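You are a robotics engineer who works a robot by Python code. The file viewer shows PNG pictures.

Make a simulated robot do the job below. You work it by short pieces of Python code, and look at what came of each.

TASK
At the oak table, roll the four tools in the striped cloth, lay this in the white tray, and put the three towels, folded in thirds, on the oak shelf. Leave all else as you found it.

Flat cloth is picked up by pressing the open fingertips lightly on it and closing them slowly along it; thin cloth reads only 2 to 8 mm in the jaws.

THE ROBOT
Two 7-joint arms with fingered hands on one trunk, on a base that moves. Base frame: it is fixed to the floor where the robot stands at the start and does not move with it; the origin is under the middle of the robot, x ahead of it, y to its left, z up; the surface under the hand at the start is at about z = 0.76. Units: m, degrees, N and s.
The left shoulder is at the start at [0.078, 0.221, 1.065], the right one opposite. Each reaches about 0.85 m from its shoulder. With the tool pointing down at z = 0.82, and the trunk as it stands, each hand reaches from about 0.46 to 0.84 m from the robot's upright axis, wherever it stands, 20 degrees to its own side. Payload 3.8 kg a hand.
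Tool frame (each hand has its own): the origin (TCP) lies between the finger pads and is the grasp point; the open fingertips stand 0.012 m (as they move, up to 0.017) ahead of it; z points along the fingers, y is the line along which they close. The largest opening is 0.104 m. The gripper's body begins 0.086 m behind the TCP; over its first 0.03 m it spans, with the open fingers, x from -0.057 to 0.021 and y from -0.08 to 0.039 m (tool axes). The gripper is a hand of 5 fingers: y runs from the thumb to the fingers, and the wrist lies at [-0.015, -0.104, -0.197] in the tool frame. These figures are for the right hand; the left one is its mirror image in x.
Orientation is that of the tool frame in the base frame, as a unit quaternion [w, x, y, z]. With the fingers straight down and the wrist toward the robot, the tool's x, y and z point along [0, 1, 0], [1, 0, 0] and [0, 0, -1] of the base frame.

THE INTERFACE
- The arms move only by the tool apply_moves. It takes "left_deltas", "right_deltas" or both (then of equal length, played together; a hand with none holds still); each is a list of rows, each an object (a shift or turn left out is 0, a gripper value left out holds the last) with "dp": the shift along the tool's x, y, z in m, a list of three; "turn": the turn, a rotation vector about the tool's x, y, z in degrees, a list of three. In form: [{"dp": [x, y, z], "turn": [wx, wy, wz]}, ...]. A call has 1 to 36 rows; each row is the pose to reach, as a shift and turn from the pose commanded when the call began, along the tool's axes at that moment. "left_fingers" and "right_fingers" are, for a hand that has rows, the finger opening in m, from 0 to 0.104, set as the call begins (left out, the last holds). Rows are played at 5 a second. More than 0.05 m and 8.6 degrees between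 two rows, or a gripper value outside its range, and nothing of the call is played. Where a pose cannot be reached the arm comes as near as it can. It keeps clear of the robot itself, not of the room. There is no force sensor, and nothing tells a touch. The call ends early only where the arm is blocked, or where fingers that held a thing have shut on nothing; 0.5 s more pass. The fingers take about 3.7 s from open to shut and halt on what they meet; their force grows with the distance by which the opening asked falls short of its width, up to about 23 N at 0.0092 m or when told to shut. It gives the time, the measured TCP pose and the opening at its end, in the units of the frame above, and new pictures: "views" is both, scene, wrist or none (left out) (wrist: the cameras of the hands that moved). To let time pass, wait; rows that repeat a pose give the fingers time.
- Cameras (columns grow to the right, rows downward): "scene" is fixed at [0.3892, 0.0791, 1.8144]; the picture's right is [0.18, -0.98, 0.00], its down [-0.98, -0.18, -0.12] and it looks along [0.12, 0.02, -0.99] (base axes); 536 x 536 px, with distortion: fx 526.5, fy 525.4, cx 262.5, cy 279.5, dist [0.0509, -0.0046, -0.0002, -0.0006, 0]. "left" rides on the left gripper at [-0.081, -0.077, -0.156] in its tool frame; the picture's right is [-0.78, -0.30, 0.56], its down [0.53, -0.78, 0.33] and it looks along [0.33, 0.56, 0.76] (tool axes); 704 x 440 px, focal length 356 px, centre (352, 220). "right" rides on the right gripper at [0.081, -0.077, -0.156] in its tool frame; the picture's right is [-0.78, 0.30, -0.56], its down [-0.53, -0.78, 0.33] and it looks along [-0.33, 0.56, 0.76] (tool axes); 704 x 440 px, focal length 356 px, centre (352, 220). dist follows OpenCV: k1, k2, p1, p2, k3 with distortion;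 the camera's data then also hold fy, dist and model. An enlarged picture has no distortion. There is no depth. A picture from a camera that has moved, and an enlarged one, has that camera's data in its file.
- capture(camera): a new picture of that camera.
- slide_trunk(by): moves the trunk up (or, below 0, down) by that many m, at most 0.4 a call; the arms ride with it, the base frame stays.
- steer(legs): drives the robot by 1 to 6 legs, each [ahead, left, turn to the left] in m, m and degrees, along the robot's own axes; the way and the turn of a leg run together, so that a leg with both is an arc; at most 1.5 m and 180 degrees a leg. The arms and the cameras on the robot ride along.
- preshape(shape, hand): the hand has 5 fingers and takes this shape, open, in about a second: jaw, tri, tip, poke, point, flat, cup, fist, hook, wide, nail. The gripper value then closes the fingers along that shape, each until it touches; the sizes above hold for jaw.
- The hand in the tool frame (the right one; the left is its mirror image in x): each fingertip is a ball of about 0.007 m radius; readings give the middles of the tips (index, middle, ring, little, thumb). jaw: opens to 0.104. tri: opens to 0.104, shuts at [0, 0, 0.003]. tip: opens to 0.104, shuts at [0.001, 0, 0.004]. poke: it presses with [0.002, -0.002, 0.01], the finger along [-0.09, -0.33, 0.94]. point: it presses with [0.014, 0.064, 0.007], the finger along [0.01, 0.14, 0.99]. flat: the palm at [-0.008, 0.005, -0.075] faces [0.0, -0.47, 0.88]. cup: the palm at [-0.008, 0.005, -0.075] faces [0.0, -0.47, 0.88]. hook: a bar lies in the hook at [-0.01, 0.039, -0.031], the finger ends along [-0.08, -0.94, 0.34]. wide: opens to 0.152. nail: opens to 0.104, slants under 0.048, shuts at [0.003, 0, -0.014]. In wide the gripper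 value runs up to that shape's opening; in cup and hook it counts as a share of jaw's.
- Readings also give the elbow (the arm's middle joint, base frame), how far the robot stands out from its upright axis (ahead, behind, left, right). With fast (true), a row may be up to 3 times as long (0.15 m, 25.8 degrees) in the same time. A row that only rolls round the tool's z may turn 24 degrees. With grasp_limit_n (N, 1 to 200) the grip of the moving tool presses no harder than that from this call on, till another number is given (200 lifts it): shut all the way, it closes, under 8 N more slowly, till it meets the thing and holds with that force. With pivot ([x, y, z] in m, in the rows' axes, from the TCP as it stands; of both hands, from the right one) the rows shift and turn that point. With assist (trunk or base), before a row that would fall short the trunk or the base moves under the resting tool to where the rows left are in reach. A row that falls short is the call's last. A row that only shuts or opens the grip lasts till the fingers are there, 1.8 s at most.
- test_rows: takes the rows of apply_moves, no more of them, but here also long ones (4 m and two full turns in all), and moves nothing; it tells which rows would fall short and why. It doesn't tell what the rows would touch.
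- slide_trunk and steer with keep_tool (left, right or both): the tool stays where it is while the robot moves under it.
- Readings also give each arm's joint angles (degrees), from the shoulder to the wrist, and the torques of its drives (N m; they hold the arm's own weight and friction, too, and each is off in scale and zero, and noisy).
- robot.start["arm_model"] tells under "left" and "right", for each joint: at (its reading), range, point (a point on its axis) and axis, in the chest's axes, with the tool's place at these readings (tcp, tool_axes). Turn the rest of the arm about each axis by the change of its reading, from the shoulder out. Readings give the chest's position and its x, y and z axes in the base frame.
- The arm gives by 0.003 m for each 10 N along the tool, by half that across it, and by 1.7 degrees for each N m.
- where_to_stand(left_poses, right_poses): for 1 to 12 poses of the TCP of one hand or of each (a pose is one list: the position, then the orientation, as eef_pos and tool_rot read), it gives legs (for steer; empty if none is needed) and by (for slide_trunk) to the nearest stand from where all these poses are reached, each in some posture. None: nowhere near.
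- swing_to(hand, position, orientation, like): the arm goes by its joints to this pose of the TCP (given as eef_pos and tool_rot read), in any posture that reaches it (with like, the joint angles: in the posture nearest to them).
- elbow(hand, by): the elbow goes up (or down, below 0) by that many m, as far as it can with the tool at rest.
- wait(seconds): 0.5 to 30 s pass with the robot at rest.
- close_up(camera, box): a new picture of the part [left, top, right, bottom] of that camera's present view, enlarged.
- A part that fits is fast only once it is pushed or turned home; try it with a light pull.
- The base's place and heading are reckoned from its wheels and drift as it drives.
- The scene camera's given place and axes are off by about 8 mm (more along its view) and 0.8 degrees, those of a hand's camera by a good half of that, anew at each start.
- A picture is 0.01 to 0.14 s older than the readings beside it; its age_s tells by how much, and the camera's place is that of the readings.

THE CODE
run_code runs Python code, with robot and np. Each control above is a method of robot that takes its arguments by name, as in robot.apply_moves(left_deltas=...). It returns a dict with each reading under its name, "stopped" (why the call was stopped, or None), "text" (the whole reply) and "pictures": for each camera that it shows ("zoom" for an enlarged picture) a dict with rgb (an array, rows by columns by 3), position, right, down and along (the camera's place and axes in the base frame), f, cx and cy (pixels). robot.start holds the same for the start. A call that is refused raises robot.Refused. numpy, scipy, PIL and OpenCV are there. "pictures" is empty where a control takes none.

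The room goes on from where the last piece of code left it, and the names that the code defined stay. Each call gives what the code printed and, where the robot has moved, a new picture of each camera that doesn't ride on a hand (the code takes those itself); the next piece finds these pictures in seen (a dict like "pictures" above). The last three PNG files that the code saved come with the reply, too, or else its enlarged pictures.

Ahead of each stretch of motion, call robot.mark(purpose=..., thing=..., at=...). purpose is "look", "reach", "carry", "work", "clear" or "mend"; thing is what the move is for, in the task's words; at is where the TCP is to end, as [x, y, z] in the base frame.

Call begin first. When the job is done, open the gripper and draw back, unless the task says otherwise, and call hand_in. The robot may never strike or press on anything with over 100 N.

Request:
begin()

```text
The code runs in /workdir/runs/start0.
time_s: 0.0
left_eef_pos: [0.4866, 0.3503, 0.9742]
left_tool_rot: [0.003, 0.705, 0.709, 0.004]
left_finger_gap: 0.1036
left_shape: jaw
left_fingertips: [[-0.0057, 0.0581, 0.0028], [0.0113, 0.0584, 0.0036], [0.0266, 0.06, 0.0001], [0.0435, 0.0569, -0.0186], [-0.0004, -0.0593, 0.0017]]
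left_joint angles: [37.2, 64.9, 7.1, 122.7, 65.0, -96.4, 26.8]
left_joint torques: [9.94, 10.87, 7.41, 0.92, -0.24, 0.87, -0.01]
left_elbow: [0.153, 0.4871, 0.966]
right_eef_pos: [0.5399, -0.0482, 0.9957]
right_tool_rot: [-0.005, 0.708, 0.706, -0.001]
right_finger_gap: 0.1036
right_shape: jaw
right_fingertips: [[0.0068, 0.0585, 0.0031], [-0.011, 0.0594, 0.0036], [-0.0287, 0.0591, 0.0], [-0.0435, 0.0565, -0.019], [0.0008, -0.0584, 0.0018]]
right_joint angles: [98.2, 30.4, -62.2, 108.2, -123.3, 102.9, -114.7]
right_joint torques: [14.49, -0.48, 7.29, 0.64, -0.57, -0.44, -0.01]
right_elbow: [0.3431, -0.3459, 1.053]
trunk travel left (down, up): [-0.153, 0.304]
robot x, y, heading: [0.0006, -0.0024, 0.0]
stands out: [0.62, 0.32, 0.56, 0.42]
chest position: [0.0395, 0.0001, 1.0744]
chest axes: [[0.971, -0.0001, -0.2391], [0.0, 1.0, -0.0001], [0.2391, 0.0001, 0.971]]
at 0 s; pictures: scene
```

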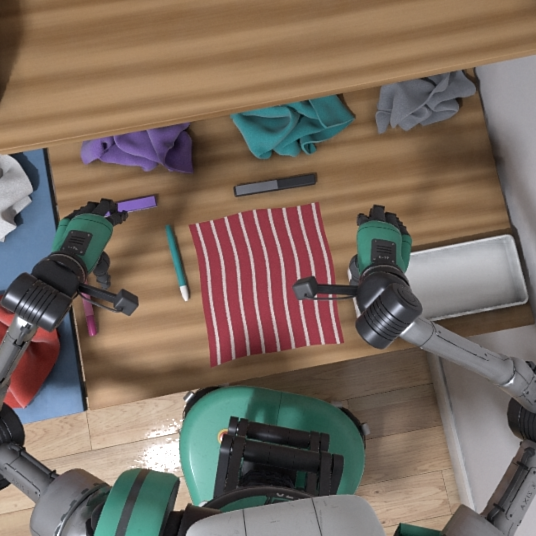

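```python
import numpy as np, json
from PIL import Image
print(robot.start.keys())
print(robot.start['text'] if 'text' in robot.start else '')
print({k:(v if k!='rgb' else v.shape) for k,v in robot.start['pictures']['scene'].items()})
print(robot.start['arm_model'])
def sv(p,name,scale=1):
    im=Image.fromarray(p['rgb'])
    if scale!=1: im=im.resize((int(im.width*scale),int(im.height*scale)),Image.LANCZOS)
    im.save(name)
s=robot.capture(camera='scene')['pictures']['scene']; sv(s,'s.png',2)
l=robot.capture(camera='left')['pictures']['left']; sv(l,'l.png',1.5)
r=robot.capture(camera='right')['pictures']['right']; sv(r,'r.png',1.5)
```

```text
dict_keys(['stopped', 'text', 'time_s', 'left_eef_pos', 'left_tool_rot', 'left_finger_gap', 'left_shape', 'left_fingertips', 'left_joint angles', 'left_joint torques', 'left_elbow', 'right_eef_pos', 'right_tool_rot', 'right_finger_gap', 'right_shape', 'right_fingertips', 'right_joint angles', 'right_joint torques', 'right_elbow', 'trunk travel left (down, up)', 'robot x, y, heading', 'stands out', 'chest position', 'chest axes', 'pictures', 'arm_model'])
time_s: 0.0
left_eef_pos: [0.4866, 0.3503, 0.9742]
left_tool_rot: [0.003, 0.705, 0.709, 0.004]
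left_finger_gap: 0.1036
left_shape: jaw
left_fingertips: [[-0.0057, 0.0581, 0.0028], [0.0113, 0.0584, 0.0036], [0.0266, 0.06, 0.0001], [0.0435, 0.0569, -0.0186], [-0.0004, -0.0593, 0.0017]]
left_joint angles: [37.2, 64.9, 7.1, 122.7, 65.0, -96.4, 26.8]
left_joint torques: [9.94, 10.87, 7.41, 0.92, -0.24, 0.87, -0.01]
left_elbow: [0.153, 0.4871, 0.966]
right_eef_pos: [0.5399, -0.0482, 0.9957]
right_tool_rot: [-0.005, 0.708, 0.706, -0.001]
right_finger_gap: 0.1036
right_shape: jaw
right_fingertips: [[0.0068, 0.0585, 0.0031], [-0.011, 0.0594, 0.0036], [-0.0287, 0.0591, 0.0], [-0.0435, 0.0565, -0.019], [0.0008, -0.0584, 0.0018]]
right_joint angles: [98.2, 30.4, -62.2, 108.2, -123.3, 102.9, -114.7]
right_joint torques: [14.49, -0.48, 7.29, 0.64, -0.57, -0.44, -0.01]
right_elbow: [0.3431, -0.3459, 1.053]
trunk travel left (down, up): [-0.153, 0.304]
robot x, y, heading: [0.0006, -0.0024, 0.0]
stands out: [0.62, 0.32, 0.56, 0.42]
chest position: [0.0395, 0.0001, 1.0744]
chest axes: [[0.971, -0.0001, -0.2391], [0.0, 1.0, -0.0001], [0.2391, 0.0001, 0.971]]
{'position': array([0.3892, 0.0791, 1.8144]), 'right': array([ 0.1826, -0.9832,  0.    ]), 'down': array([-0.9763, -0.1813, -0.1184]), 'along': array([ 0.1165,  0.0216, -0.993 ]), 'f': 526.5, 'cx': 262.5, 'cy': 279.5, 'fy': 525.4, 'dist': array([ 0.0509, -0.0046, -0.0002, -0.0006,  0.    ]), 'model': 'radial', 'age_s': 0.026, 'rgb': (536, 536, 3)}
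{'left': {'at': [37.21, 64.94, 7.12, 122.73, 64.96, -96.45, 26.8], 'range': [[-66.0, 170.0], [-23.0, 147.0], [-147.0, 147.0], [2.0, 144.0], [-164.0, 164.0], [-115.0, 115.0], [-172.0, 172.0]], 'point': [[0.0396, 0.152, 0.0002], [0.0396, 0.221, 0.0002], [0.0621, 0.3004, -0.0293], [0.1358, 0.4871, -0.0779], [0.203, 0.4637, 0.0048], [0.3075, 0.3643, 0.1749], [0.3505, 0.3646, 0.1405]], 'axis': [[0.0, -1.0, -0.0001], [0.7962, 0.0, 0.605], [-0.2563, -0.9059, 0.3372], [0.6426, -0.4203, -0.6406], [-0.4689, 0.4456, -0.7626], [-0.277, -0.8941, -0.352], [-0.7807, -0.0042, 0.6249]], 'slides': [False, False, False, False, False, False, False], 'tcp': [0.4576, 0.3501, 0.0096], 'tool_axes': [[-0.0053, 1.0, 0.0], [0.9689, 0.0051, 0.2475], [0.2475, 0.0013, -0.9689]]}, 'right': {'at': [98.2, 30.4, -62.18, 108.25, -123.28, 102.89, -114.68], 'range': [[-66.0, 170.0], [-23.0, 147.0], [-147.0, 147.0], [2.0, 144.0], [-164.0, 164.0], [-115.0, 115.0], [-172.0, 172.0]], 'point': [[0.0396, -0.1522, 0.0002], [0.0396, -0.2212, 0.0002], [0.1144, -0.2655, 0.011], [0.3, -0.3464, 0.0517], [0.3369, -0.2609, 0.1084], [0.357, -0.064, 0.2112], [0.3994, -0.0639, 0.1762]], 'axis': [[0.0, -1.0, -0.0001], [0.143, 0.0001, -0.9897], [0.8536, -0.5061, 0.1233], [-0.3602, -0.4026, 0.8415], [0.09, 0.8829, 0.4609], [-0.5786, 0.423, -0.6973], [0.7701, 0.0018, -0.6379]], 'slides': [False, False, False, False, False, False, False], 'tcp': [0.5043, -0.0484, 0.0436], 'tool_axes': [[0.0025, 1.0, 0.0058], [0.9729, -0.0037, 0.2311], [0.2311, 0.0051, -0.9729]]}}
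at 0 s; pictures: s.png, l.png, r.png
```

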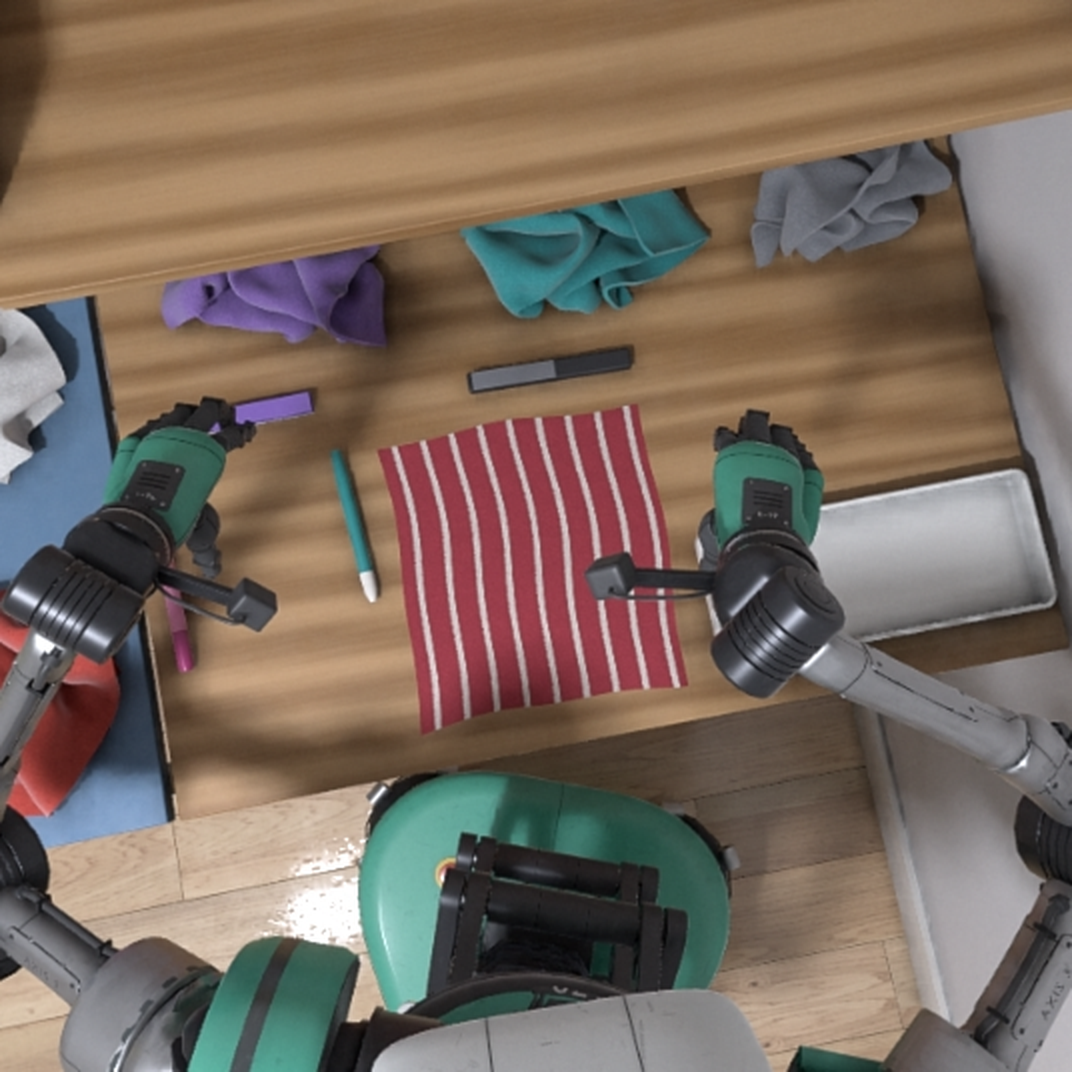

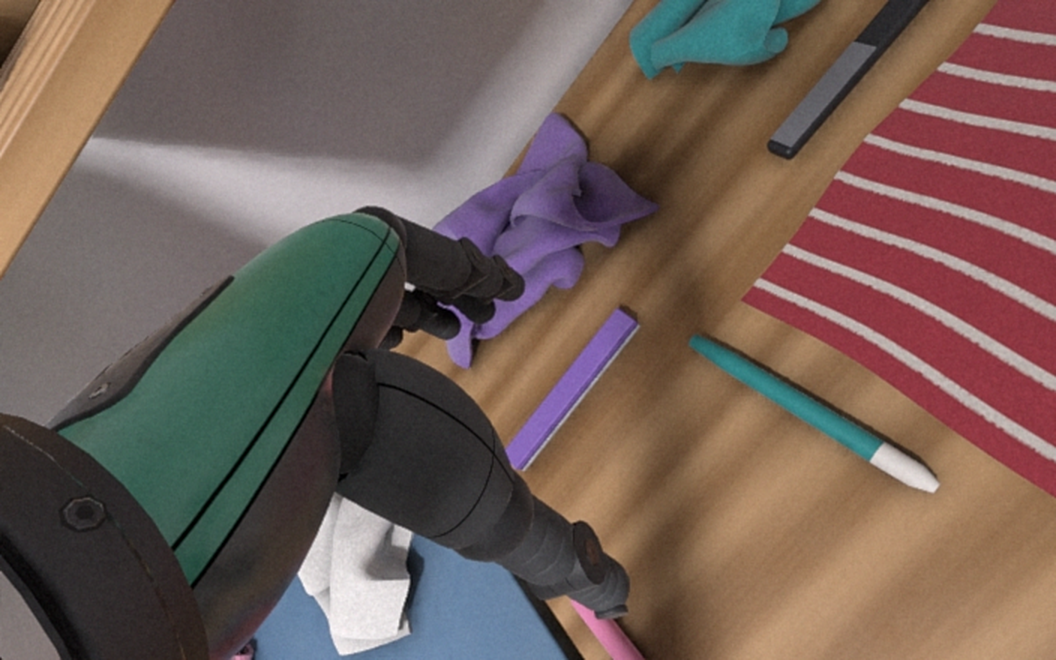

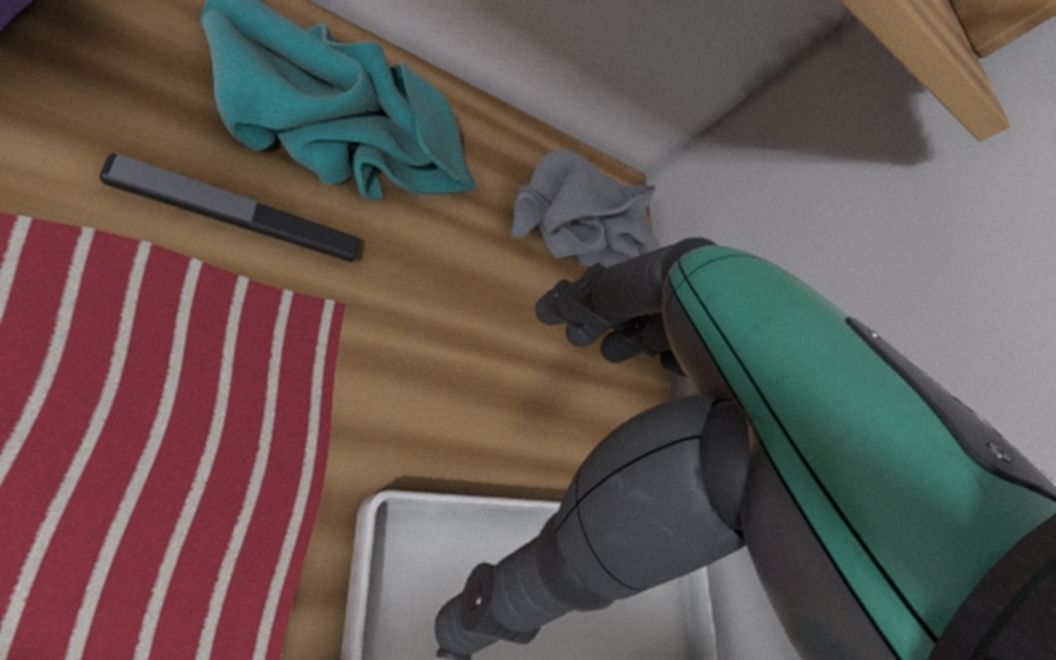

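```python
import cv2
from scipy.spatial.transform import Rotation as Rot
np.set_printoptions(precision=4,suppress=True)
def ray(p,u,v):
    f=p['f'];fy=p.get('fy',f)
    if 'dist' in p and p['dist'] is not None:
        K=np.array([[f,0,p['cx']],[0,fy,p['cy']],[0,0,1.]])
        x,y=cv2.undistortPoints(np.array([[[u,v]]],float),K,np.array(p['dist'],float))[0,0]
    else:
        x=(u-p['cx'])/f;y=(v-p['cy'])/fy
    d=np.array(p['along'])+x*np.array(p['right'])+y*np.array(p['down'])
    return np.array(p['position']),d/np.linalg.norm(d)
def px(p,u,v,z=0.76):
    o,d=ray(p,u,v); return o+d*(z-o[2])/d[2]
def proj(p,X):
    X=np.array(X,float)-p['position']
    c=np.array([X@p['right'],X@p['down'],X@p['along']])
    x,y=c[0]/c[2],c[1]/c[2]
    f=p['f'];fy=p.get('fy',f)
    if 'dist' in p and p['dist'] is not None:
        k1,k2,p1,p2,k3=p['dist'];r2=x*x+y*y;k=1+k1*r2+k2*r2*r2+k3*r2**3
        x,y=x*k+2*p1*x*y+p2*(r2+2*x*x), y*k+p1*(r2+2*y*y)+2*p2*x*y
    return np.array([f*x+p['cx'],fy*y+p['cy']])
def tri(*obs):
    A=np.zeros((3,3));b=np.zeros(3);rs=[]
    for p,u,v in obs:
        o,d=ray(p,u,v);M=np.eye(3)-np.outer(d,d);A+=M;b+=M@o;rs.append((o,M))
    X=np.linalg.solve(A,b)
    return X,[round(float(np.linalg.norm(M@(X-o))),4) for o,M in rs]
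print({k:(v if k!='rgb' else v.shape) for k,v in l.items()})
S0,L0,R0=s,l,r
# cloth corners
print('cloth FL',tri((s,379/2,450/2),(l,743/1.5,300/1.5)))
print('cloth FR',tri((s,638/2,405/2),(r,345/1.5,304/1.5)))
print('black L',tri((s,470/2,382/2),(r,106/1.5,168/1.5),(l,780/1.5,150/1.5)))
print('teal tip',tri((s,373/2,600/2),(l,936/1.5,487/1.5)))
print('teal end',tri((s,336/2,451/2),(l,692/1.5,342/1.5)))
print('purple',tri((s,313/2,401/2),(l,630/1.5,315/1.5)))
for n,(u,v) in dict(cFL=(379,450),cFR=(638,405),cNL=(421,733),cNR=(687,686),tabNL=(176,820),tabNR=(1070,648),tabFR=(948,137),tabL=(95,297),trayFR=(1025,470),trayNR=(1056,603),pink=(186,670)).items():
    print(n,px(s,u/2,v/2))
z=robot.close_up(camera='scene',box=[50,160,230,340])['pictures']['zoom'];sv(z,'z1.png');print(z['rgb'].shape)
z=robot.close_up(camera='scene',box=[200,40,500,240])['pictures']['zoom'];sv(z,'z2.png')
z=robot.close_up(camera='scene',box=[170,170,370,380])['pictures']['zoom'];sv(z,'z3.png')
```

```text
{'position': array([0.4084, 0.2683, 1.1293]), 'right': array([-0.2877, -0.7767, -0.5603]), 'down': array([-0.7764,  0.5317, -0.3385]), 'along': array([ 0.5609,  0.3376, -0.756 ]), 'f': 356.5, 'cx': 352.0, 'cy': 220.0, 'age_s': 0.044, 'rgb': (440, 704, 3)}
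cloth FL (array([0.5948, 0.2674, 0.7635]), [0.0009, 0.0009])
cloth FR (array([0.7205, 0.0113, 0.6555]), [0.0001, 0.0001])
black L (array([0.6712, 0.1885, 0.7713]), [0.0084, 0.0148, 0.0069])
teal tip (array([0.4415, 0.2414, 0.7764]), [0.0019, 0.0019])
teal end (array([0.5866, 0.3114, 0.7627]), [0.0005, 0.0005])
purple (array([0.6317, 0.3425, 0.7685]), [0.0004, 0.0004])
cFL [0.596  0.2688 0.76  ]
cFR [0.6906 0.0172 0.76  ]
cNL [0.3237 0.1713 0.76  ]
cNR [ 0.4172 -0.0793  0.76  ]
tabNL [0.1995 0.3885 0.76  ]
tabNR [ 0.5239 -0.4426  0.76  ]
tabFR [ 1.0299 -0.2507  0.76  ]
tabL [0.6992 0.5856 0.76  ]
trayFR [ 0.6939 -0.377   0.76  ]
trayNR [ 0.5657 -0.4239  0.76  ]
pink [0.3426 0.4117 0.76  ]
(536, 536, 3)
at 0 s; pictures: z1.png, z2.png, z3.png
```

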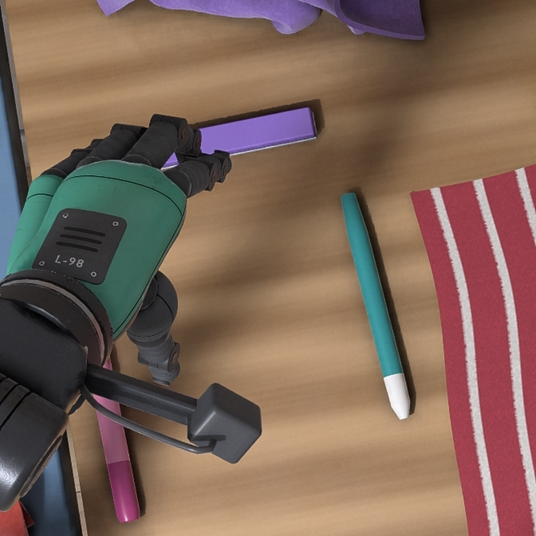

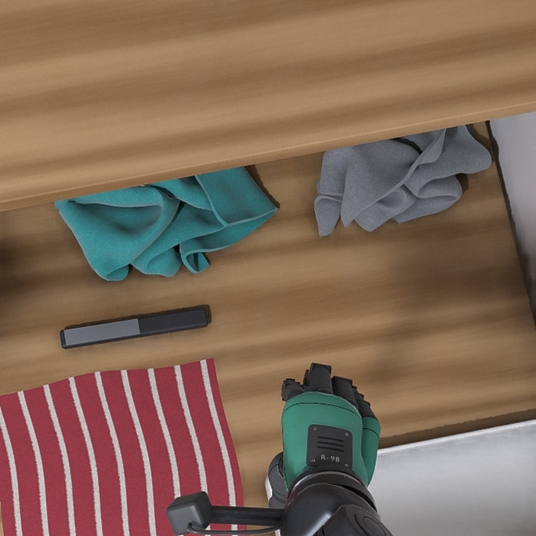

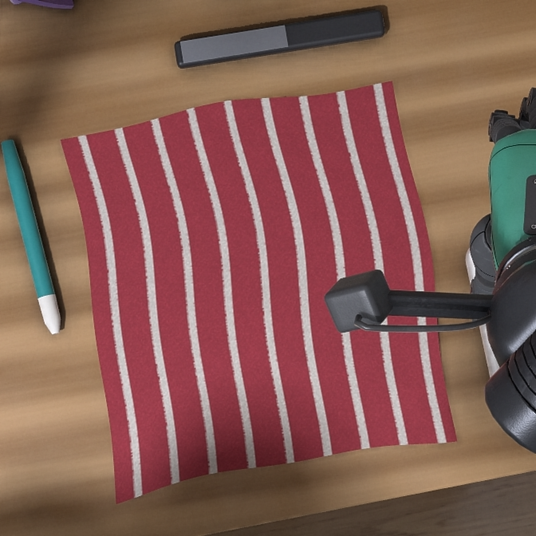

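```python
print({k:(v if k!='rgb' else v.shape) for k,v in r.items()})
zl=robot.close_up(camera='left',box=[0,0,320,200])['pictures']['zoom'];sv(zl,'z1.png');print({k:(v if k!='rgb' else v.shape) for k,v in zl.items()})
zr=robot.close_up(camera='right',box=[424,0,704,175])['pictures']['zoom'];sv(zr,'z2.png')
zs=robot.close_up(camera='scene',box=[386,0,536,150])['pictures']['zoom'];sv(zs,'z3.png')
```

```text
{'position': array([0.4643, 0.0325, 1.1526]), 'right': array([ 0.2974, -0.7801,  0.5505]), 'down': array([-0.7818, -0.5299, -0.3286]), 'along': array([ 0.5481, -0.3326, -0.7675]), 'f': 356.5, 'cx': 352.0, 'cy': 220.0, 'age_s': 0.04, 'rgb': (440, 704, 3)}
{'position': array([0.4084, 0.2683, 1.1293]), 'right': array([-0.2877, -0.7767, -0.5603]), 'down': array([-0.7764,  0.5317, -0.3385]), 'along': array([ 0.5609,  0.3376, -0.756 ]), 'f': 784.2, 'cx': 774.4, 'cy': 484.0, 'age_s': 0.044, 'rgb': (440, 704, 3)}
at 0 s; pictures: z1.png, z2.png, z3.png
```

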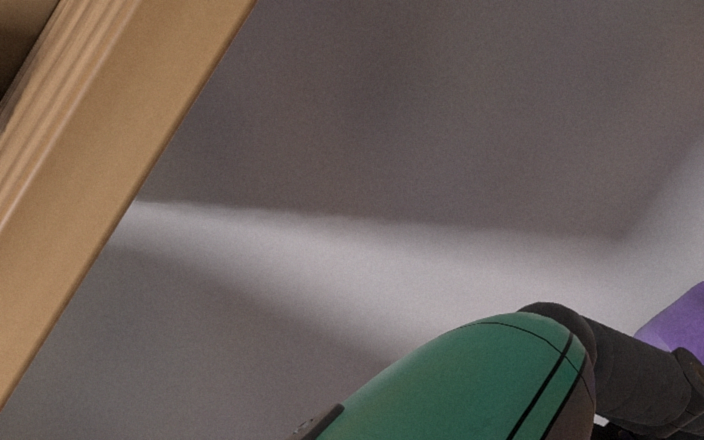

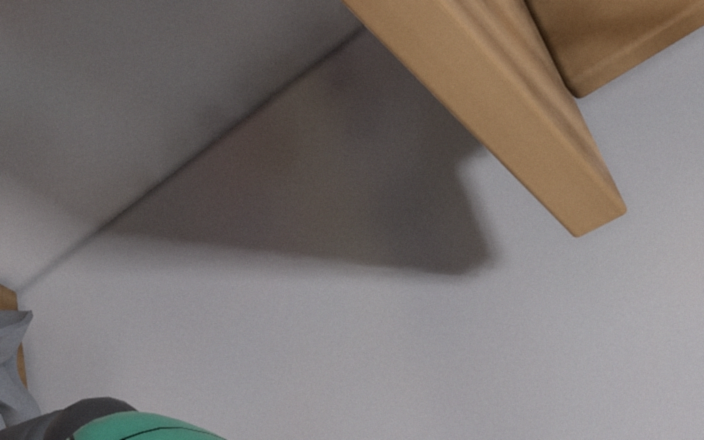

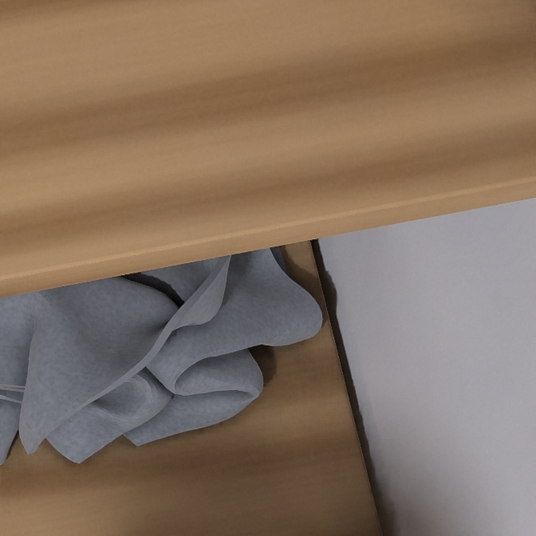

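```python
def plane(p,a,b):
    o,d1=ray(p,*a);_,d2=ray(p,*b);n=np.cross(d1,d2);n/=np.linalg.norm(n);return n,n@o
def line(P1,P2):
    d=np.cross(P1[0],P2[0]);d/=np.linalg.norm(d)
    if d[1]<0:d=-d
    pts=[]
    for y in (-0.2,0.2,0.5):
        pts.append(np.linalg.solve(np.array([P1[0],P2[0],[0,1,0]]),[P1[1],P2[1],y]))
    return d,np.array(pts)
Ps_bot=plane(s,(0,154),(535,55.5))
Ps_top=plane(s,(0,151),(535,51))
Pl_bot=plane(zl,(256,0),(0,411))
Pl_top=plane(zl,(135,0),(0,236))
Pr_bot=plane(zr,(344,0),(577,237))
Pr_top=plane(zr,(440,0),(626,211))
for n,a,b in (('bot s-l',Ps_bot,Pl_bot),('bot s-r',Ps_bot,Pr_bot),('top s-l',Ps_top,Pl_top),('top s-r',Ps_top,Pr_top)):
    print(n,*line(a,b))
th=np.radians(21.2)
EV=np.array([np.cos(th),np.sin(th),0]);EU=np.array([-np.sin(th),np.cos(th),0])
def T(X): X=np.array(X);return np.array([X@EV,X@EU,X[2]])
def B(a,b,z): return a*EV+b*EU+np.array([0,0,z])
for n,(u,v) in dict(cFL=(379,450),cFR=(638,405),cNL=(421,733),cNR=(687,686),tabNL=(176,820),tabN=(845,690),tabNR=(1070,648),tabFR=(948,137),tabL=(95,297),trayFR=(1025,470),trayNR=(1056,603),pink=(186,670),
   blackL=(470,382),blackR=(632,357),teal1=(336,451),teal2=(373,600),purR=(313,401),purTowL=(163,310),purTowR=(386,345),tealTowL=(463,232),tealTowN=(525,318),tealTowR=(710,235),grL=(755,265),grR=(950,180)).items():
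    print(n,T(px(s,u/2,v/2)))
print('shelf end',[T(px(zr,577,237,z)) for z in (1.04,1.06,1.08,1.1)])
print('table far corner', T(px(r,645/1.5,177/1.5)), T(px(r,300/1.5,0)),T(px(l,635/1.5,0)),T(px(l,510/1.5,170/1.5)))
print('tray', T(px(r,375/1.5,493/1.5,0.79)), T(px(r,345/1.5,655/1.5,0.79)),T(px(r,560/1.5,505/1.5,0.79)))
```

```text
bot s-l [-0.3588  0.9333 -0.0129] [[ 0.8438 -0.2     1.1055]
 [ 0.6901  0.2     1.1   ]
 [ 0.5748  0.5     1.0959]]
bot s-r [-0.3701  0.9289  0.0139] [[ 0.8562 -0.2     1.0801]
 [ 0.6969  0.2     1.0861]
 [ 0.5773  0.5     1.0906]]
top s-l [-0.3547  0.9345 -0.028 ] [[ 0.8377 -0.2     1.1316]
 [ 0.6859  0.2     1.1196]
 [ 0.572   0.5     1.1106]]
top s-r [-0.3726  0.9279  0.0132] [[ 0.8543 -0.2     1.0981]
 [ 0.6937  0.2     1.1038]
 [ 0.5733  0.5     1.1081]]
cFL [0.6528 0.0351 0.76  ]
cFR [ 0.6501 -0.2337  0.76  ]
cNL [0.3638 0.0426 0.76  ]
cNR [ 0.3603 -0.2248  0.76  ]
tabNL [0.3265 0.29   0.76  ]
tabN [ 0.328  -0.3771  0.76  ]
tabNR [ 0.3284 -0.6021  0.76  ]
tabFR [ 0.8696 -0.6062  0.76  ]
tabL [0.8637 0.2931 0.76  ]
trayFR [ 0.5106 -0.6024  0.76  ]
trayNR [ 0.3742 -0.5998  0.76  ]
pink [0.4683 0.2599 0.76  ]
blackL [ 0.7059 -0.0689  0.76  ]
blackR [ 0.7009 -0.2375  0.76  ]
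teal1 [0.6598 0.0782 0.76  ]
teal2 [0.5026 0.0671 0.76  ]
purR [0.7156 0.0925 0.76  ]
purTowL [0.8379 0.2274 0.76  ]
purTowR [0.7602 0.0091 0.76  ]
tealTowL [ 0.8648 -0.0907  0.76  ]
tealTowN [ 0.7622 -0.137   0.76  ]
tealTowR [ 0.8136 -0.3426  0.76  ]
grL [ 0.7731 -0.3817  0.76  ]
grR [ 0.8236 -0.598   0.76  ]
shelf end [array([ 0.8751, -0.8274,  1.04  ]), array([ 0.7986, -0.7049,  1.06  ]), array([ 0.7222, -0.5824,  1.08  ]), array([ 0.6457, -0.4598,  1.1   ])]
table far corner [ 0.9082 -0.5852  0.76  ] [ 0.9165 -0.1484  0.76  ] [ 0.9614 -0.1728  0.76  ] [0.9555 0.0446 0.76  ]
tray [ 0.4841 -0.2557  0.79  ] [ 0.3922 -0.2477  0.79  ] [ 0.483  -0.4078  0.79  ]
at 0 s; pictures: none, as the robot has not moved
```

```python
AM=robot.start['arm_model']
def q2R(q): return Rot.from_quat([q[1],q[2],q[3],q[0]]).as_matrix()
def R2q(R):
    x,y,z,w=Rot.from_matrix(R).as_quat();return [float(w),float(x),float(y),float(z)]
def fk_chest(h,q):
    m=AM[h];R=np.eye(3);t=np.zeros(3);P=[];A=[]
    for i in range(7):
        p=np.array(m['point'][i]);a=np.array(m['axis'][i]);a=a/np.linalg.norm(a)
        P.append(R@p+t);A.append(R@a)
        Ri=Rot.from_rotvec(a*np.radians(q[i]-m['at'][i])).as_matrix()
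        t=R@(p-Ri@p)+t;R=R@Ri
    return R@np.array(m['tcp'])+t,R@np.array(m['tool_axes']).T,np.array(P),np.array(A)
def fk(h,q,cp,cR):
    p,R,P,A=fk_chest(h,q);return cR@p+cp,cR@R,P@cR.T+cp,A@cR.T
st=robot.start
cp=np.array(st['chest position']);cR=np.array(st['chest axes']).T
for h in ('left','right'):
    p,R,P,A=fk(h,st[h+'_joint angles'],cp,cR);print(p,R2q(R));print(P)
print('wall floor',T(px(s,432,360,0)),T(px(s,470,505,0)), 'base front',T(px(s,250,387,0.3)),px(s,250,387,0.3))
print('shelf top pic',T(px(s,0,0,1.105)),T(px(s,20,20,1.105)),T(px(s,0,100,1.105)),T(px(s,535,0,1.105)),T(px(s,535,51,1.105)))
def Rdown(yaw=0,pitch=0,roll=0):
    # in table frame: yaw about z; pitch>0 fingers point forward ; roll>0 fingers point left
    R0=np.array([[0,1,0],[1,0,0],[0,0,-1.]])
    return Rot.from_euler('z',np.degrees(th)+yaw,degrees=True).as_matrix()@Rot.from_euler('x',roll,degrees=True).as_matrix()@Rot.from_euler('y',-pitch,degrees=True).as_matrix()@R0
def pose(a,b,z,**k): return [float(x) for x in B(a,b,z)]+R2q(Rdown(**k))
res=robot.where_to_stand(left_poses=[pose(0.37,0.02,0.775),pose(0.62,0.02,0.775),pose(0.55,0.26,0.775,yaw=-90),pose(0.715,0.16,0.775)],right_poses=[pose(0.37,-0.21,0.775),pose(0.62,-0.21,0.775),pose(0.70,-0.15,0.775),pose(0.435,-0.42,0.79)])
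print(res)
```

```text
[0.4863 0.3499 0.974 ] [0.0031199139857121666, 0.7055401914878915, 0.7086573933558249, 0.0028289881722704715]
[[0.078  0.1521 1.0651]
 [0.078  0.2211 1.0651]
 [0.0928 0.3005 1.031 ]
 [0.1528 0.4871 0.966 ]
 [0.2379 0.4637 1.0302]
 [0.3801 0.3645 1.1704]
 [0.4136 0.3647 1.1267]]
[ 0.5398 -0.0486  0.996 ] [-0.004560043986915746, 0.7086943642638116, 0.7054993796782048, -0.0014592234981480993]
[[ 0.078  -0.1521  1.0651]
 [ 0.078  -0.2211  1.0651]
 [ 0.1532 -0.2654  1.0578]
 [ 0.3432 -0.3463  1.0529]
 [ 0.3926 -0.2608  1.0991]
 [ 0.4369 -0.064   1.194 ]
 [ 0.4697 -0.0639  1.1499]]
wall floor [ 0.2272 -0.6207  0.    ] [-0.2486 -0.6336  0.    ] base front [ 0.2747 -0.0092  0.3   ] [0.2594 0.0908 0.3   ]
shelf top pic [0.9342 0.2072 1.105 ] [0.9004 0.1844 1.105 ] [0.7892 0.2287 1.105 ] [ 0.7944 -0.5345  1.105 ] [ 0.7211 -0.5176  1.105 ]
{'stopped': None, 'text': 'legs: [[0.075, 0.075, 0.0], [0.0, 0.0, 15.0]]\nby: 0.1', 'legs': [[0.075, 0.075, 0.0], [0.0, 0.0, 15.0]], 'by': 0.1, 'pictures': {}}
at 0 s; pictures: scene
```

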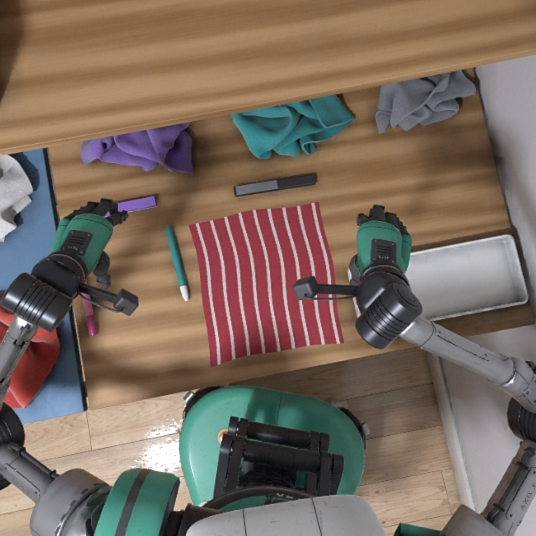

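```python
from scipy.optimize import least_squares
LIM={h:np.array(AM[h]['range']) for h in AM}
def ik(h,p,R,cp,cR,q0,wreg=0.002,qref=None):
    lo,hi=LIM[h][:,0],LIM[h][:,1]
    q=np.clip(np.array(q0,float),lo+1,hi-1)
    mid=(lo+hi)/2;half=(hi-lo)/2
    for it in range(120):
        pp,RR,P,A=fk(h,q,cp,cR)
        e=np.r_[p-pp,0.3*Rot.from_matrix(R@RR.T).as_rotvec()]
        J=np.zeros((6,7))
        for i in range(7): J[:3,i]=np.cross(A[i],pp-P[i]);J[3:,i]=0.3*A[i]
        Ji=J.T@np.linalg.inv(J@J.T+1e-4*np.eye(6))
        x=(q-mid)/half
        g=-x**7*0.5-0.05*x
        dq=Ji@e+(np.eye(7)-Ji@J)@g*(0.5 if it<100 else 0)
        n=np.abs(dq).max()
        if n>0.2:dq*=0.2/n
        q=np.clip(q+np.degrees(dq),lo,hi)
    pp,RR,P,A=fk(h,q,cp,cR)
    err=np.linalg.norm(p-pp)+0.3*np.linalg.norm(Rot.from_matrix(R@RR.T).as_rotvec())
    return q,err,float(np.min(np.minimum(q-lo,hi-q))),P
def chest(a,b,z,pitch,xo=0.03):
    return B(a+xo,b,z),Rot.from_euler('z',th).as_matrix()@Rot.from_euler('y',pitch,degrees=True).as_matrix()
qL=st['left_joint angles'];qR=st['right_joint angles']
for (cz,cpit) in ((1.074,13.8),(1.17,8),(1.27,3)):
    c=chest(0,0,cz,cpit)
    print('chest',cz)
    for a in (0.33,0.38,0.45,0.55,0.65,0.75,0.82):
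        out=[]
        for h,q0,b in (('left',qL,0.12),('right',qR,-0.12),('right',qR,-0.42)):
            q,e,m,P=ik(h,B(a,b,0.775),Rdown(),*c,q0)
            out.append('%s e%.3f m%3.0f elb%s'%(h[0],e,m,T(P[3]).round(2)))
        print(a,out)
```

```text
chest 1.074
0.33 ['l e0.131 m  0 elb[0.13 0.44 0.88]', 'r e0.138 m  0 elb[ 0.22 -0.47  1.02]', 'r e0.000 m  6 elb[-0.02 -0.47  1.19]']
0.38 ['l e0.019 m  0 elb[0.18 0.44 0.91]', 'r e0.020 m  0 elb[ 0.24 -0.46  1.02]', 'r e0.000 m 13 elb[ 0.03 -0.49  1.19]']
0.45 ['l e0.000 m 11 elb[0.21 0.43 0.91]', 'r e0.000 m 11 elb[ 0.25 -0.45  1.03]', 'r e0.000 m 24 elb[ 0.1  -0.49  1.18]']
0.55 ['l e0.000 m 32 elb[0.25 0.39 0.9 ]', 'r e0.000 m 28 elb[ 0.29 -0.42  1.04]', 'r e0.000 m 17 elb[ 0.13 -0.51  1.03]']
0.65 ['l e0.000 m 38 elb[0.29 0.33 0.9 ]', 'r e0.000 m 38 elb[ 0.32 -0.37  1.04]', 'r e0.000 m  8 elb[ 0.22 -0.47  1.03]']
0.75 ['l e0.000 m 31 elb[0.34 0.24 0.95]', 'r e0.000 m 35 elb[ 0.36 -0.28  1.04]', 'r e0.150 m  0 elb[ 0.34 -0.34  1.02]']
0.82 ['l e0.044 m  4 elb[0.36 0.17 1.03]', 'r e0.044 m 16 elb[ 0.36 -0.21  1.02]', 'r e0.216 m  0 elb[ 0.35 -0.3   1.01]']
chest 1.17
0.33 ['l e0.000 m  2 elb[0.02 0.39 0.93]', 'r e0.038 m  0 elb[ 0.28 -0.42  1.13]', 'r e0.000 m 13 elb[-0.02 -0.5   1.18]']
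0.38 ['l e0.000 m  9 elb[0.08 0.39 0.93]', 'r e0.012 m  0 elb[ 0.25 -0.44  1.09]', 'r e0.000 m 15 elb[ 0.04 -0.51  1.19]']
0.45 ['l e0.000 m 21 elb[0.14 0.39 0.93]', 'r e0.000 m  6 elb[ 0.26 -0.43  1.09]', 'r e0.000 m 28 elb[ 0.09 -0.51  1.16]']
0.55 ['l e0.000 m 41 elb[0.2  0.35 0.94]', 'r e0.000 m 17 elb[ 0.29 -0.4   1.1 ]', 'r e0.000 m 24 elb[ 0.16 -0.5   1.11]']
0.65 ['l e0.000 m 43 elb[0.26 0.3  0.96]', 'r e0.000 m 30 elb[ 0.33 -0.35  1.1 ]', 'r e0.000 m  7 elb[ 0.24 -0.45  1.1 ]']
0.75 ['l e0.000 m 25 elb[0.33 0.21 1.03]', 'r e0.000 m 29 elb[ 0.35 -0.23  1.08]', 'r e0.188 m  0 elb[ 0.33 -0.32  1.08]']
0.82 ['l e0.069 m  6 elb[0.35 0.17 1.08]', 'r e0.074 m  1 elb[ 0.34 -0.16  1.06]', 'r e0.255 m  7 elb[ 0.33 -0.32  1.06]']
chest 1.27
0.33 ['l e0.000 m 20 elb[0.01 0.38 1.03]', 'r e0.051 m  0 elb[ 0.34 -0.32  1.22]', 'r e0.195 m  0 elb[ 0.06 -0.51  1.25]']
0.38 ['l e0.000 m 26 elb[0.04 0.37 1.01]', 'r e0.061 m  0 elb[ 0.32 -0.36  1.21]', 'r e0.000 m 14 elb[ 0.01 -0.49  1.17]']
0.45 ['l e0.000 m 36 elb[0.1  0.35 1.01]', 'r e0.031 m  0 elb[ 0.29 -0.39  1.17]', 'r e0.000 m 17 elb[ 0.09 -0.5   1.17]']
0.55 ['l e0.000 m 46 elb[0.17 0.32 1.01]', 'r e0.000 m  7 elb[ 0.3  -0.37  1.16]', 'r e0.000 m 35 elb[ 0.19 -0.47  1.18]']
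0.65 ['l e0.000 m 36 elb[0.25 0.27 1.04]', 'r e0.000 m 24 elb[ 0.33 -0.3   1.15]', 'r e0.062 m  0 elb[ 0.27 -0.4   1.14]']
0.75 ['l e0.039 m 11 elb[0.32 0.19 1.13]', 'r e0.047 m 13 elb[ 0.33 -0.2   1.13]', 'r e0.256 m  0 elb[ 0.31 -0.31  1.13]']
0.82 ['l e0.110 m  7 elb[0.33 0.18 1.13]', 'r e0.108 m  8 elb[ 0.33 -0.19  1.13]', 'r e0.266 m  0 elb[ 0.32 -0.3   1.13]']
at 0 s; pictures: none, as the robot has not moved
```

```python
c=chest(0,0,1.17,8)
for seed in ([37,65,7,122,65,-96,27],[37,65,-7,122,-65,-96,-27],[37,65,-7,122,-65,96,-27],[37,65,7,122,65,96,27],qR,[98.2, 30.4, -62.2, 108.2, 56.7, -102.9, 65.3]):
    for a in (0.38,0.55):
        q,e,m,P=ik('right',B(a,-0.12,0.775),Rdown(),*c,seed);print(seed,a,q.round(0),round(e,3),round(m),T(P[3]).round(2))
for a in (0.38,0.55):
    q,e,m,P=ik('left',B(a,0.12,0.775),Rdown(),*c,qL);print('L',a,q.round(0),round(e,3),round(m),T(P[3]).round(2))
import inspect
print([m for m in dir(robot) if not m.startswith('_')])
```

```text
[37, 65, 7, 122, 65, -96, 27] 0.38 [  4.  40. -39. 135.  -3. -80.  54.] 0.0 9 [ 0.08 -0.39  0.93]
[37, 65, 7, 122, 65, -96, 27] 0.55 [ 34.  31. -44. 103.  14. -74.  47.] 0.0 41 [ 0.2  -0.35  0.94]
[37, 65, -7, 122, -65, -96, -27] 0.38 [ -6.  27. -29. 135.  -8. -79.  40.] 0.0 9 [ 0.03 -0.34  0.9 ]
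[37, 65, -7, 122, -65, -96, -27] 0.55 [ 26.  22. -33. 103.   7. -75.  37.] 0.0 40 [ 0.18 -0.32  0.91]
[37, 65, -7, 122, -65, 96, -27] 0.38 [  81.   53. -116.  135. -164.   75.  -78.] 0.012 0 [ 0.25 -0.44  1.09]
[37, 65, -7, 122, -65, 96, -27] 0.55 [  83.   43. -104.  103. -147.   59.  -97.] 0.0 17 [ 0.29 -0.4   1.1 ]
[37, 65, 7, 122, 65, 96, 27] 0.38 [  81.   53. -116.  135. -164.   75.  -78.] 0.012 0 [ 0.25 -0.44  1.09]
[37, 65, 7, 122, 65, 96, 27] 0.55 [ 14. -23.   2. 103. 160.  71. 172.] 0.008 0 [ 0.13 -0.11  0.9 ]
[98.2, 30.4, -62.2, 108.2, -123.3, 102.9, -114.7] 0.38 [  81.   53. -116.  135. -164.   75.  -78.] 0.012 0 [ 0.25 -0.44  1.09]
[98.2, 30.4, -62.2, 108.2, -123.3, 102.9, -114.7] 0.55 [  83.   43. -104.  103. -147.   59.  -97.] 0.0 17 [ 0.29 -0.4   1.1 ]
[98.2, 30.4, -62.2, 108.2, 56.7, -102.9, 65.3] 0.38 [ 22.  51. -58. 135.   4. -80.  70.] 0.0 9 [ 0.14 -0.43  0.97]
[98.2, 30.4, -62.2, 108.2, 56.7, -102.9, 65.3] 0.55 [ 42.  37. -54. 103.  18. -71.  55.] 0.0 41 [ 0.22 -0.38  0.97]
L 0.38 [  4.  40. -39. 135.  -2. -80.  54.] 0.0 9 [0.08 0.39 0.93]
L 0.55 [ 33.  31. -44. 103.  14. -74.  47.] 0.0 41 [0.2  0.35 0.94]
['Refused', 'start']
at 0 s; pictures: none, as the robot has not moved
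```

```python
c=chest(-0.03,-0.03,1.17,8)
def hand_pts(h,p,R):
    sx=1 if h=='right' else -1
    pts=np.array([[0,0.07,0.01],[0,-0.07,0.01],[-0.05,0.07,-0.03],[0.081,-0.077,-0.156],[0,0.05,-0.09]])*[sx,1,1]
    return p+pts@R.T
for tgt in ((0.60,-0.15,0.93),(0.5,-0.2,1.0),(0.70,-0.15,0.85)):
    q1,e,m,P=ik('right',B(*tgt),Rdown(),*c,[34,31,-44,103,14,-74,47]);print(tgt,q1.round(0),e,m)
    for t in np.linspace(0,1,9):
        q=np.array(qR)*(1-t)+q1*t;p,R,P,A=fk('right',q,*c);H=np.array([T(x) for x in hand_pts('right',p,R)])
        print('  ',T(p).round(2),'max a',H[:,0].max().round(2),'z',H[:,2].min().round(2),H[:,2].max().round(2),'b',H[:,1].min().round(2),H[:,1].max().round(2),'elb',T(P[3]).round(2))
z1=robot.close_up(camera='scene',box=[225,140,325,240])['pictures']['zoom'];sv(z1,'z1.png',1.5)
z2=robot.close_up(camera='left',box=[320,180,640,380])['pictures']['zoom'];sv(z2,'z2.png',1.5)
z3=robot.close_up(camera='right',box=[40,60,280,210])['pictures']['zoom'];sv(z3,'z3.png',1.5)
```

```text
(0.6, -0.15, 0.93) [ 65.  32. -53.  94.  35. -83.  46.] 2.8366891803727934e-16 32.322605982726785
   [ 0.51 -0.08  1.14] max a 0.58 z 1.13 1.29 b -0.13 0.0 elb [ 0.3  -0.38  1.18]
   [0.47 0.03 1.14] max a 0.54 z 1.12 1.33 b -0.02 0.04 elb [ 0.3  -0.38  1.16]
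   [0.44 0.1  1.21] max a 0.51 z 1.13 1.34 b -0.03 0.12 elb [ 0.3  -0.38  1.14]
   [0.46 0.1  1.3 ] max a 0.53 z 1.21 1.35 b -0.07 0.15 elb [ 0.3  -0.38  1.12]
   [0.54 0.05 1.34] max a 0.56 z 1.23 1.39 b -0.1 0.12 elb [ 0.3  -0.38  1.11]
   [ 0.64 -0.02  1.31] max a 0.65 z 1.16 1.34 b -0.1 0.05 elb [ 0.29 -0.38  1.09]
   [ 0.7  -0.09  1.19] max a 0.72 z 1.11 1.28 b -0.15 -0.03 elb [ 0.28 -0.38  1.07]
   [ 0.68 -0.13  1.05] max a 0.74 z 1.01 1.14 b -0.16 -0.07 elb [ 0.28 -0.38  1.05]
   [ 0.6  -0.15  0.93] max a 0.67 z 0.92 1.09 b -0.2 -0.07 elb [ 0.27 -0.39  1.04]
(0.5, -0.2, 1.0) [ 76.  56. -60. 121.  53. -87.  58.] 5.193192147460243e-16 23.361920136749518
   [ 0.51 -0.08  1.14] max a 0.58 z 1.13 1.29 b -0.13 0.0 elb [ 0.3  -0.38  1.18]
   [0.45 0.02 1.14] max a 0.53 z 1.12 1.33 b -0.03 0.03 elb [ 0.3  -0.39  1.17]
   [0.41 0.08 1.21] max a 0.48 z 1.13 1.35 b -0.05 0.1 elb [ 0.29 -0.4   1.16]
   [0.41 0.08 1.3 ] max a 0.49 z 1.21 1.36 b -0.09 0.13 elb [ 0.28 -0.42  1.15]
   [0.47 0.03 1.36] max a 0.5 z 1.25 1.4 b -0.12 0.1 elb [ 0.27 -0.43  1.14]
   [ 0.56 -0.04  1.33] max a 0.58 z 1.18 1.37 b -0.12 0.03 elb [ 0.26 -0.44  1.13]
   [ 0.61 -0.11  1.23] max a 0.63 z 1.16 1.31 b -0.16 -0.05 elb [ 0.24 -0.46  1.12]
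   [ 0.59 -0.16  1.1 ] max a 0.65 z 1.06 1.2 b -0.19 -0.11 elb [ 0.23 -0.47  1.11]
   [ 0.5 -0.2  1. ] max a 0.57 z 0.99 1.16 b -0.25 -0.12 elb [ 0.22 -0.48  1.11]
(0.7, -0.15, 0.85) [ 64.  11. -41.  56.  23. -65.  28.] 5.435136327357987e-16 34.2223974522718
   [ 0.51 -0.08  1.14] max a 0.58 z 1.13 1.29 b -0.13 0.0 elb [ 0.3  -0.38  1.18]
   [0.49 0.03 1.15] max a 0.56 z 1.13 1.33 b -0.03 0.04 elb [ 0.31 -0.37  1.16]
   [0.48 0.1  1.21] max a 0.55 z 1.14 1.36 b -0.03 0.12 elb [ 0.31 -0.36  1.14]
   [0.53 0.11 1.3 ] max a 0.58 z 1.21 1.35 b -0.08 0.15 elb [ 0.31 -0.34  1.12]
   [0.62 0.05 1.34] max a 0.63 z 1.24 1.39 b -0.11 0.11 elb [ 0.31 -0.33  1.1 ]
   [ 0.73 -0.04  1.3 ] max a 0.74 z 1.15 1.32 b -0.12 0.04 elb [ 0.31 -0.32  1.08]
   [ 0.79 -0.12  1.17] max a 0.83 z 1.08 1.25 b -0.18 -0.04 elb [ 0.31 -0.31  1.06]
   [ 0.78 -0.16  1.  ] max a 0.85 z 0.96 1.09 b -0.19 -0.07 elb [ 0.3  -0.3   1.04]
   [ 0.7  -0.15  0.85] max a 0.77 z 0.84 1.01 b -0.2 -0.07 elb [ 0.29 -0.29  1.02]
at 0 s; pictures: z1.png, z2.png, z3.png
```

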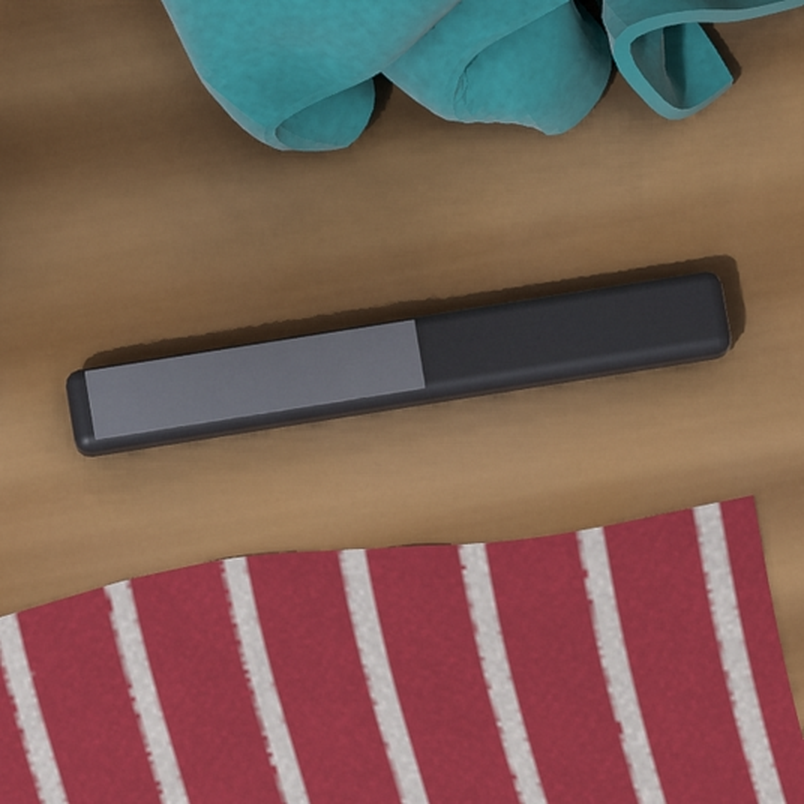

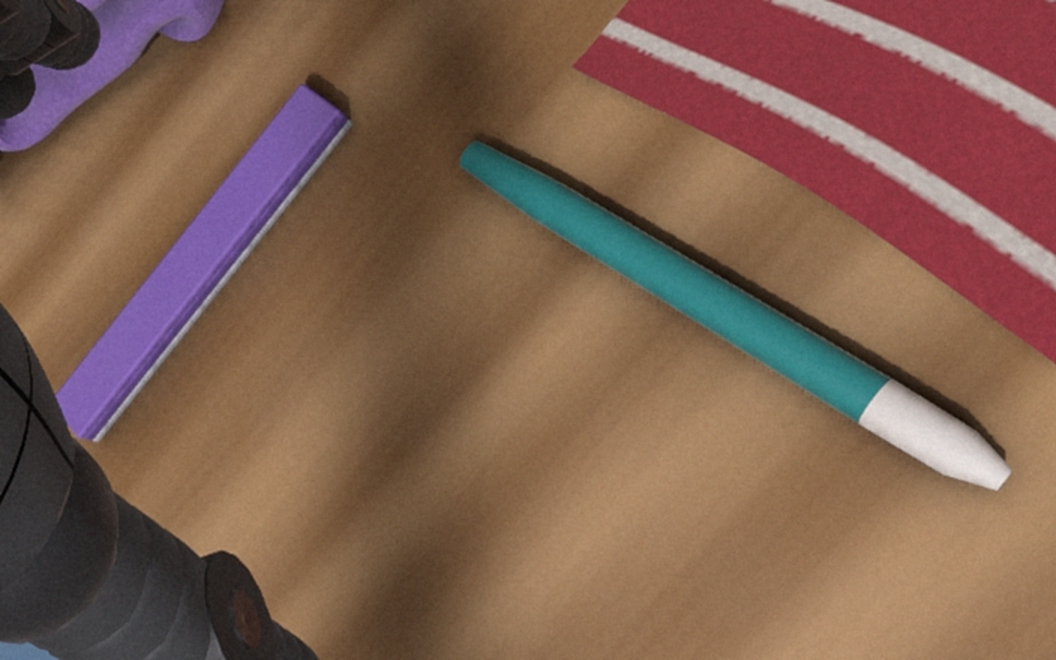

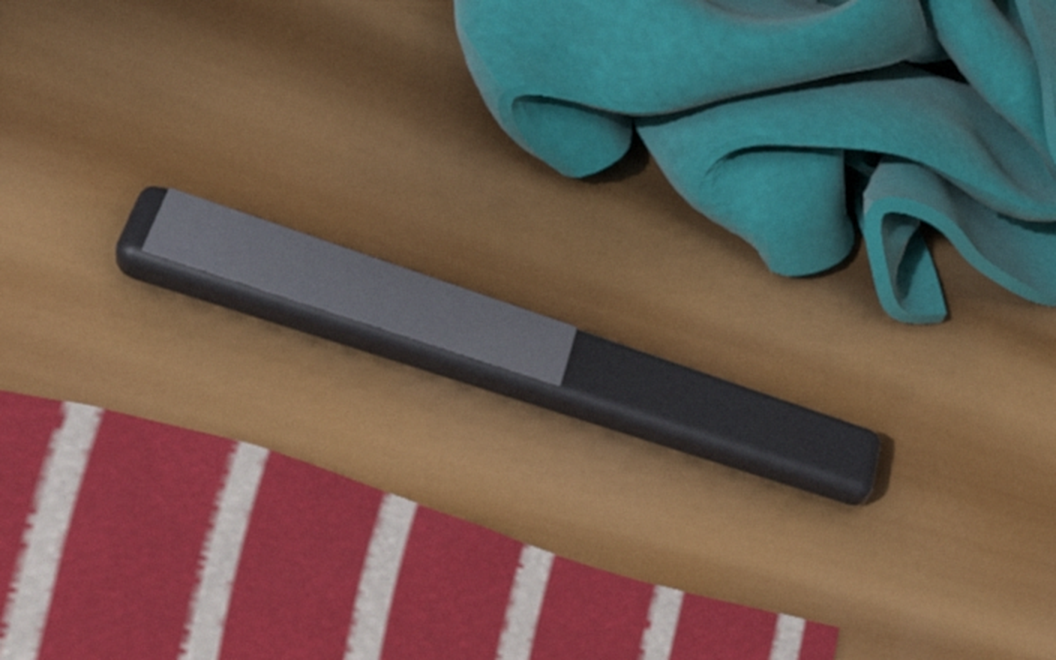

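```python
ST={}
def upd(res,show=True):
    global ST
    ST=res
    if show:
        print('t',res.get('time_s'),'stopped',res.get('stopped'))
        for h in ('left','right'):
            print(' ',h,'T',T(res[h+'_eef_pos']).round(4),'ypr',ypr(q2R(res[h+'_tool_rot'])).round(1),'gap',res[h+'_finger_gap'],'q',res[h+'_joint angles'],'elb',T(res[h+'_elbow']).round(2))
    return res
def ypr(R):
    R0=np.array([[0,1,0],[1,0,0],[0,0,-1.]])
    M=Rot.from_euler('z',-th).as_matrix()@R@R0.T
    y,r_,p=Rot.from_matrix(M).as_euler('ZXY',degrees=True)
    return np.array([y,-p,r_])
robot.mark(purpose='reach',thing='the four tools',at=[float(x) for x in B(0.54,-0.05,1.09)])
res=upd(robot.steer(legs=[[0,0,21.2]]))
res=upd(robot.slide_trunk(by=0.1))
print(res['text'])
```

```text
t 1.7 stopped None
  left T [0.4888 0.347  0.9736] ypr [-0.   0.5  0.1] gap 0.1036 q [37.2, 64.9, 7.1, 122.7, 64.9, -96.4, 26.8] elb [0.16 0.49 0.97]
  right T [ 0.5397 -0.0513  0.9954] ypr [-0.5 -0.5  0.3] gap 0.1036 q [98.2, 30.4, -62.2, 108.3, -123.3, 102.9, -114.7] elb [ 0.34 -0.35  1.05]
t 3.5 stopped None
  left T [0.4888 0.3473 1.0714] ypr [-0.   0.3  0. ] gap 0.1036 q [38.4, 63.8, -5.0, 116.1, 61.8, -92.6, 25.7] elb [0.14 0.48 1.08]
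  right T [ 0.5396 -0.0507  1.0937] ypr [-0.5 -0.6  0.3] gap 0.1036 q [100.2, 31.8, -75.8, 100.9, -117.3, 91.1, -114.3] elb [ 0.3  -0.35  1.2 ]
time_s: 3.5
left_eef_pos: [0.3301, 0.5006, 1.0714]
left_tool_rot: [0.001, 0.565, 0.825, 0.002]
left_finger_gap: 0.1036
left_shape: jaw
left_fingertips: [[-0.0057, 0.0581, 0.0028], [0.0113, 0.0584, 0.0036], [0.0266, 0.06, 0.0001], [0.0435, 0.0569, -0.0186], [-0.0004, -0.0593, 0.0017]]
left_joint angles: [38.4, 63.8, -5.0, 116.1, 61.8, -92.6, 25.7]
left_joint torques: [11.69, 10.6, 8.22, 1.54, -0.16, 0.79, 0.01]
left_elbow: [-0.0452, 0.499, 1.082]
right_eef_pos: [0.5214, 0.1479, 1.0937]
right_tool_rot: [-0.005, 0.569, 0.823, -0.003]
right_finger_gap: 0.1036
right_shape: jaw
right_fingertips: [[0.0068, 0.0585, 0.0031], [-0.011, 0.0594, 0.0036], [-0.0287, 0.0591, 0.0], [-0.0435, 0.0565, -0.019], [0.0008, -0.0584, 0.0018]]
right_joint angles: [100.2, 31.8, -75.8, 100.9, -117.3, 91.1, -114.3]
right_joint torques: [15.66, -0.12, 8.07, 0.27, -0.5, -0.33, -0.03]
right_elbow: [0.4091, -0.219, 1.2029]
trunk travel left (down, up): [-0.253, 0.204]
robot x, y, heading: [-0.0022, 0.0019, 21.0]
stands out: [0.62, 0.36, 0.56, 0.42]
chest position: [0.0023, 0.0012, 1.1816]
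chest axes: [[0.9286, 0.3544, -0.11], [-0.3566, 0.9343, -0.0001], [0.1027, 0.0393, 0.9939]]
at 3 s; pictures: scene
```

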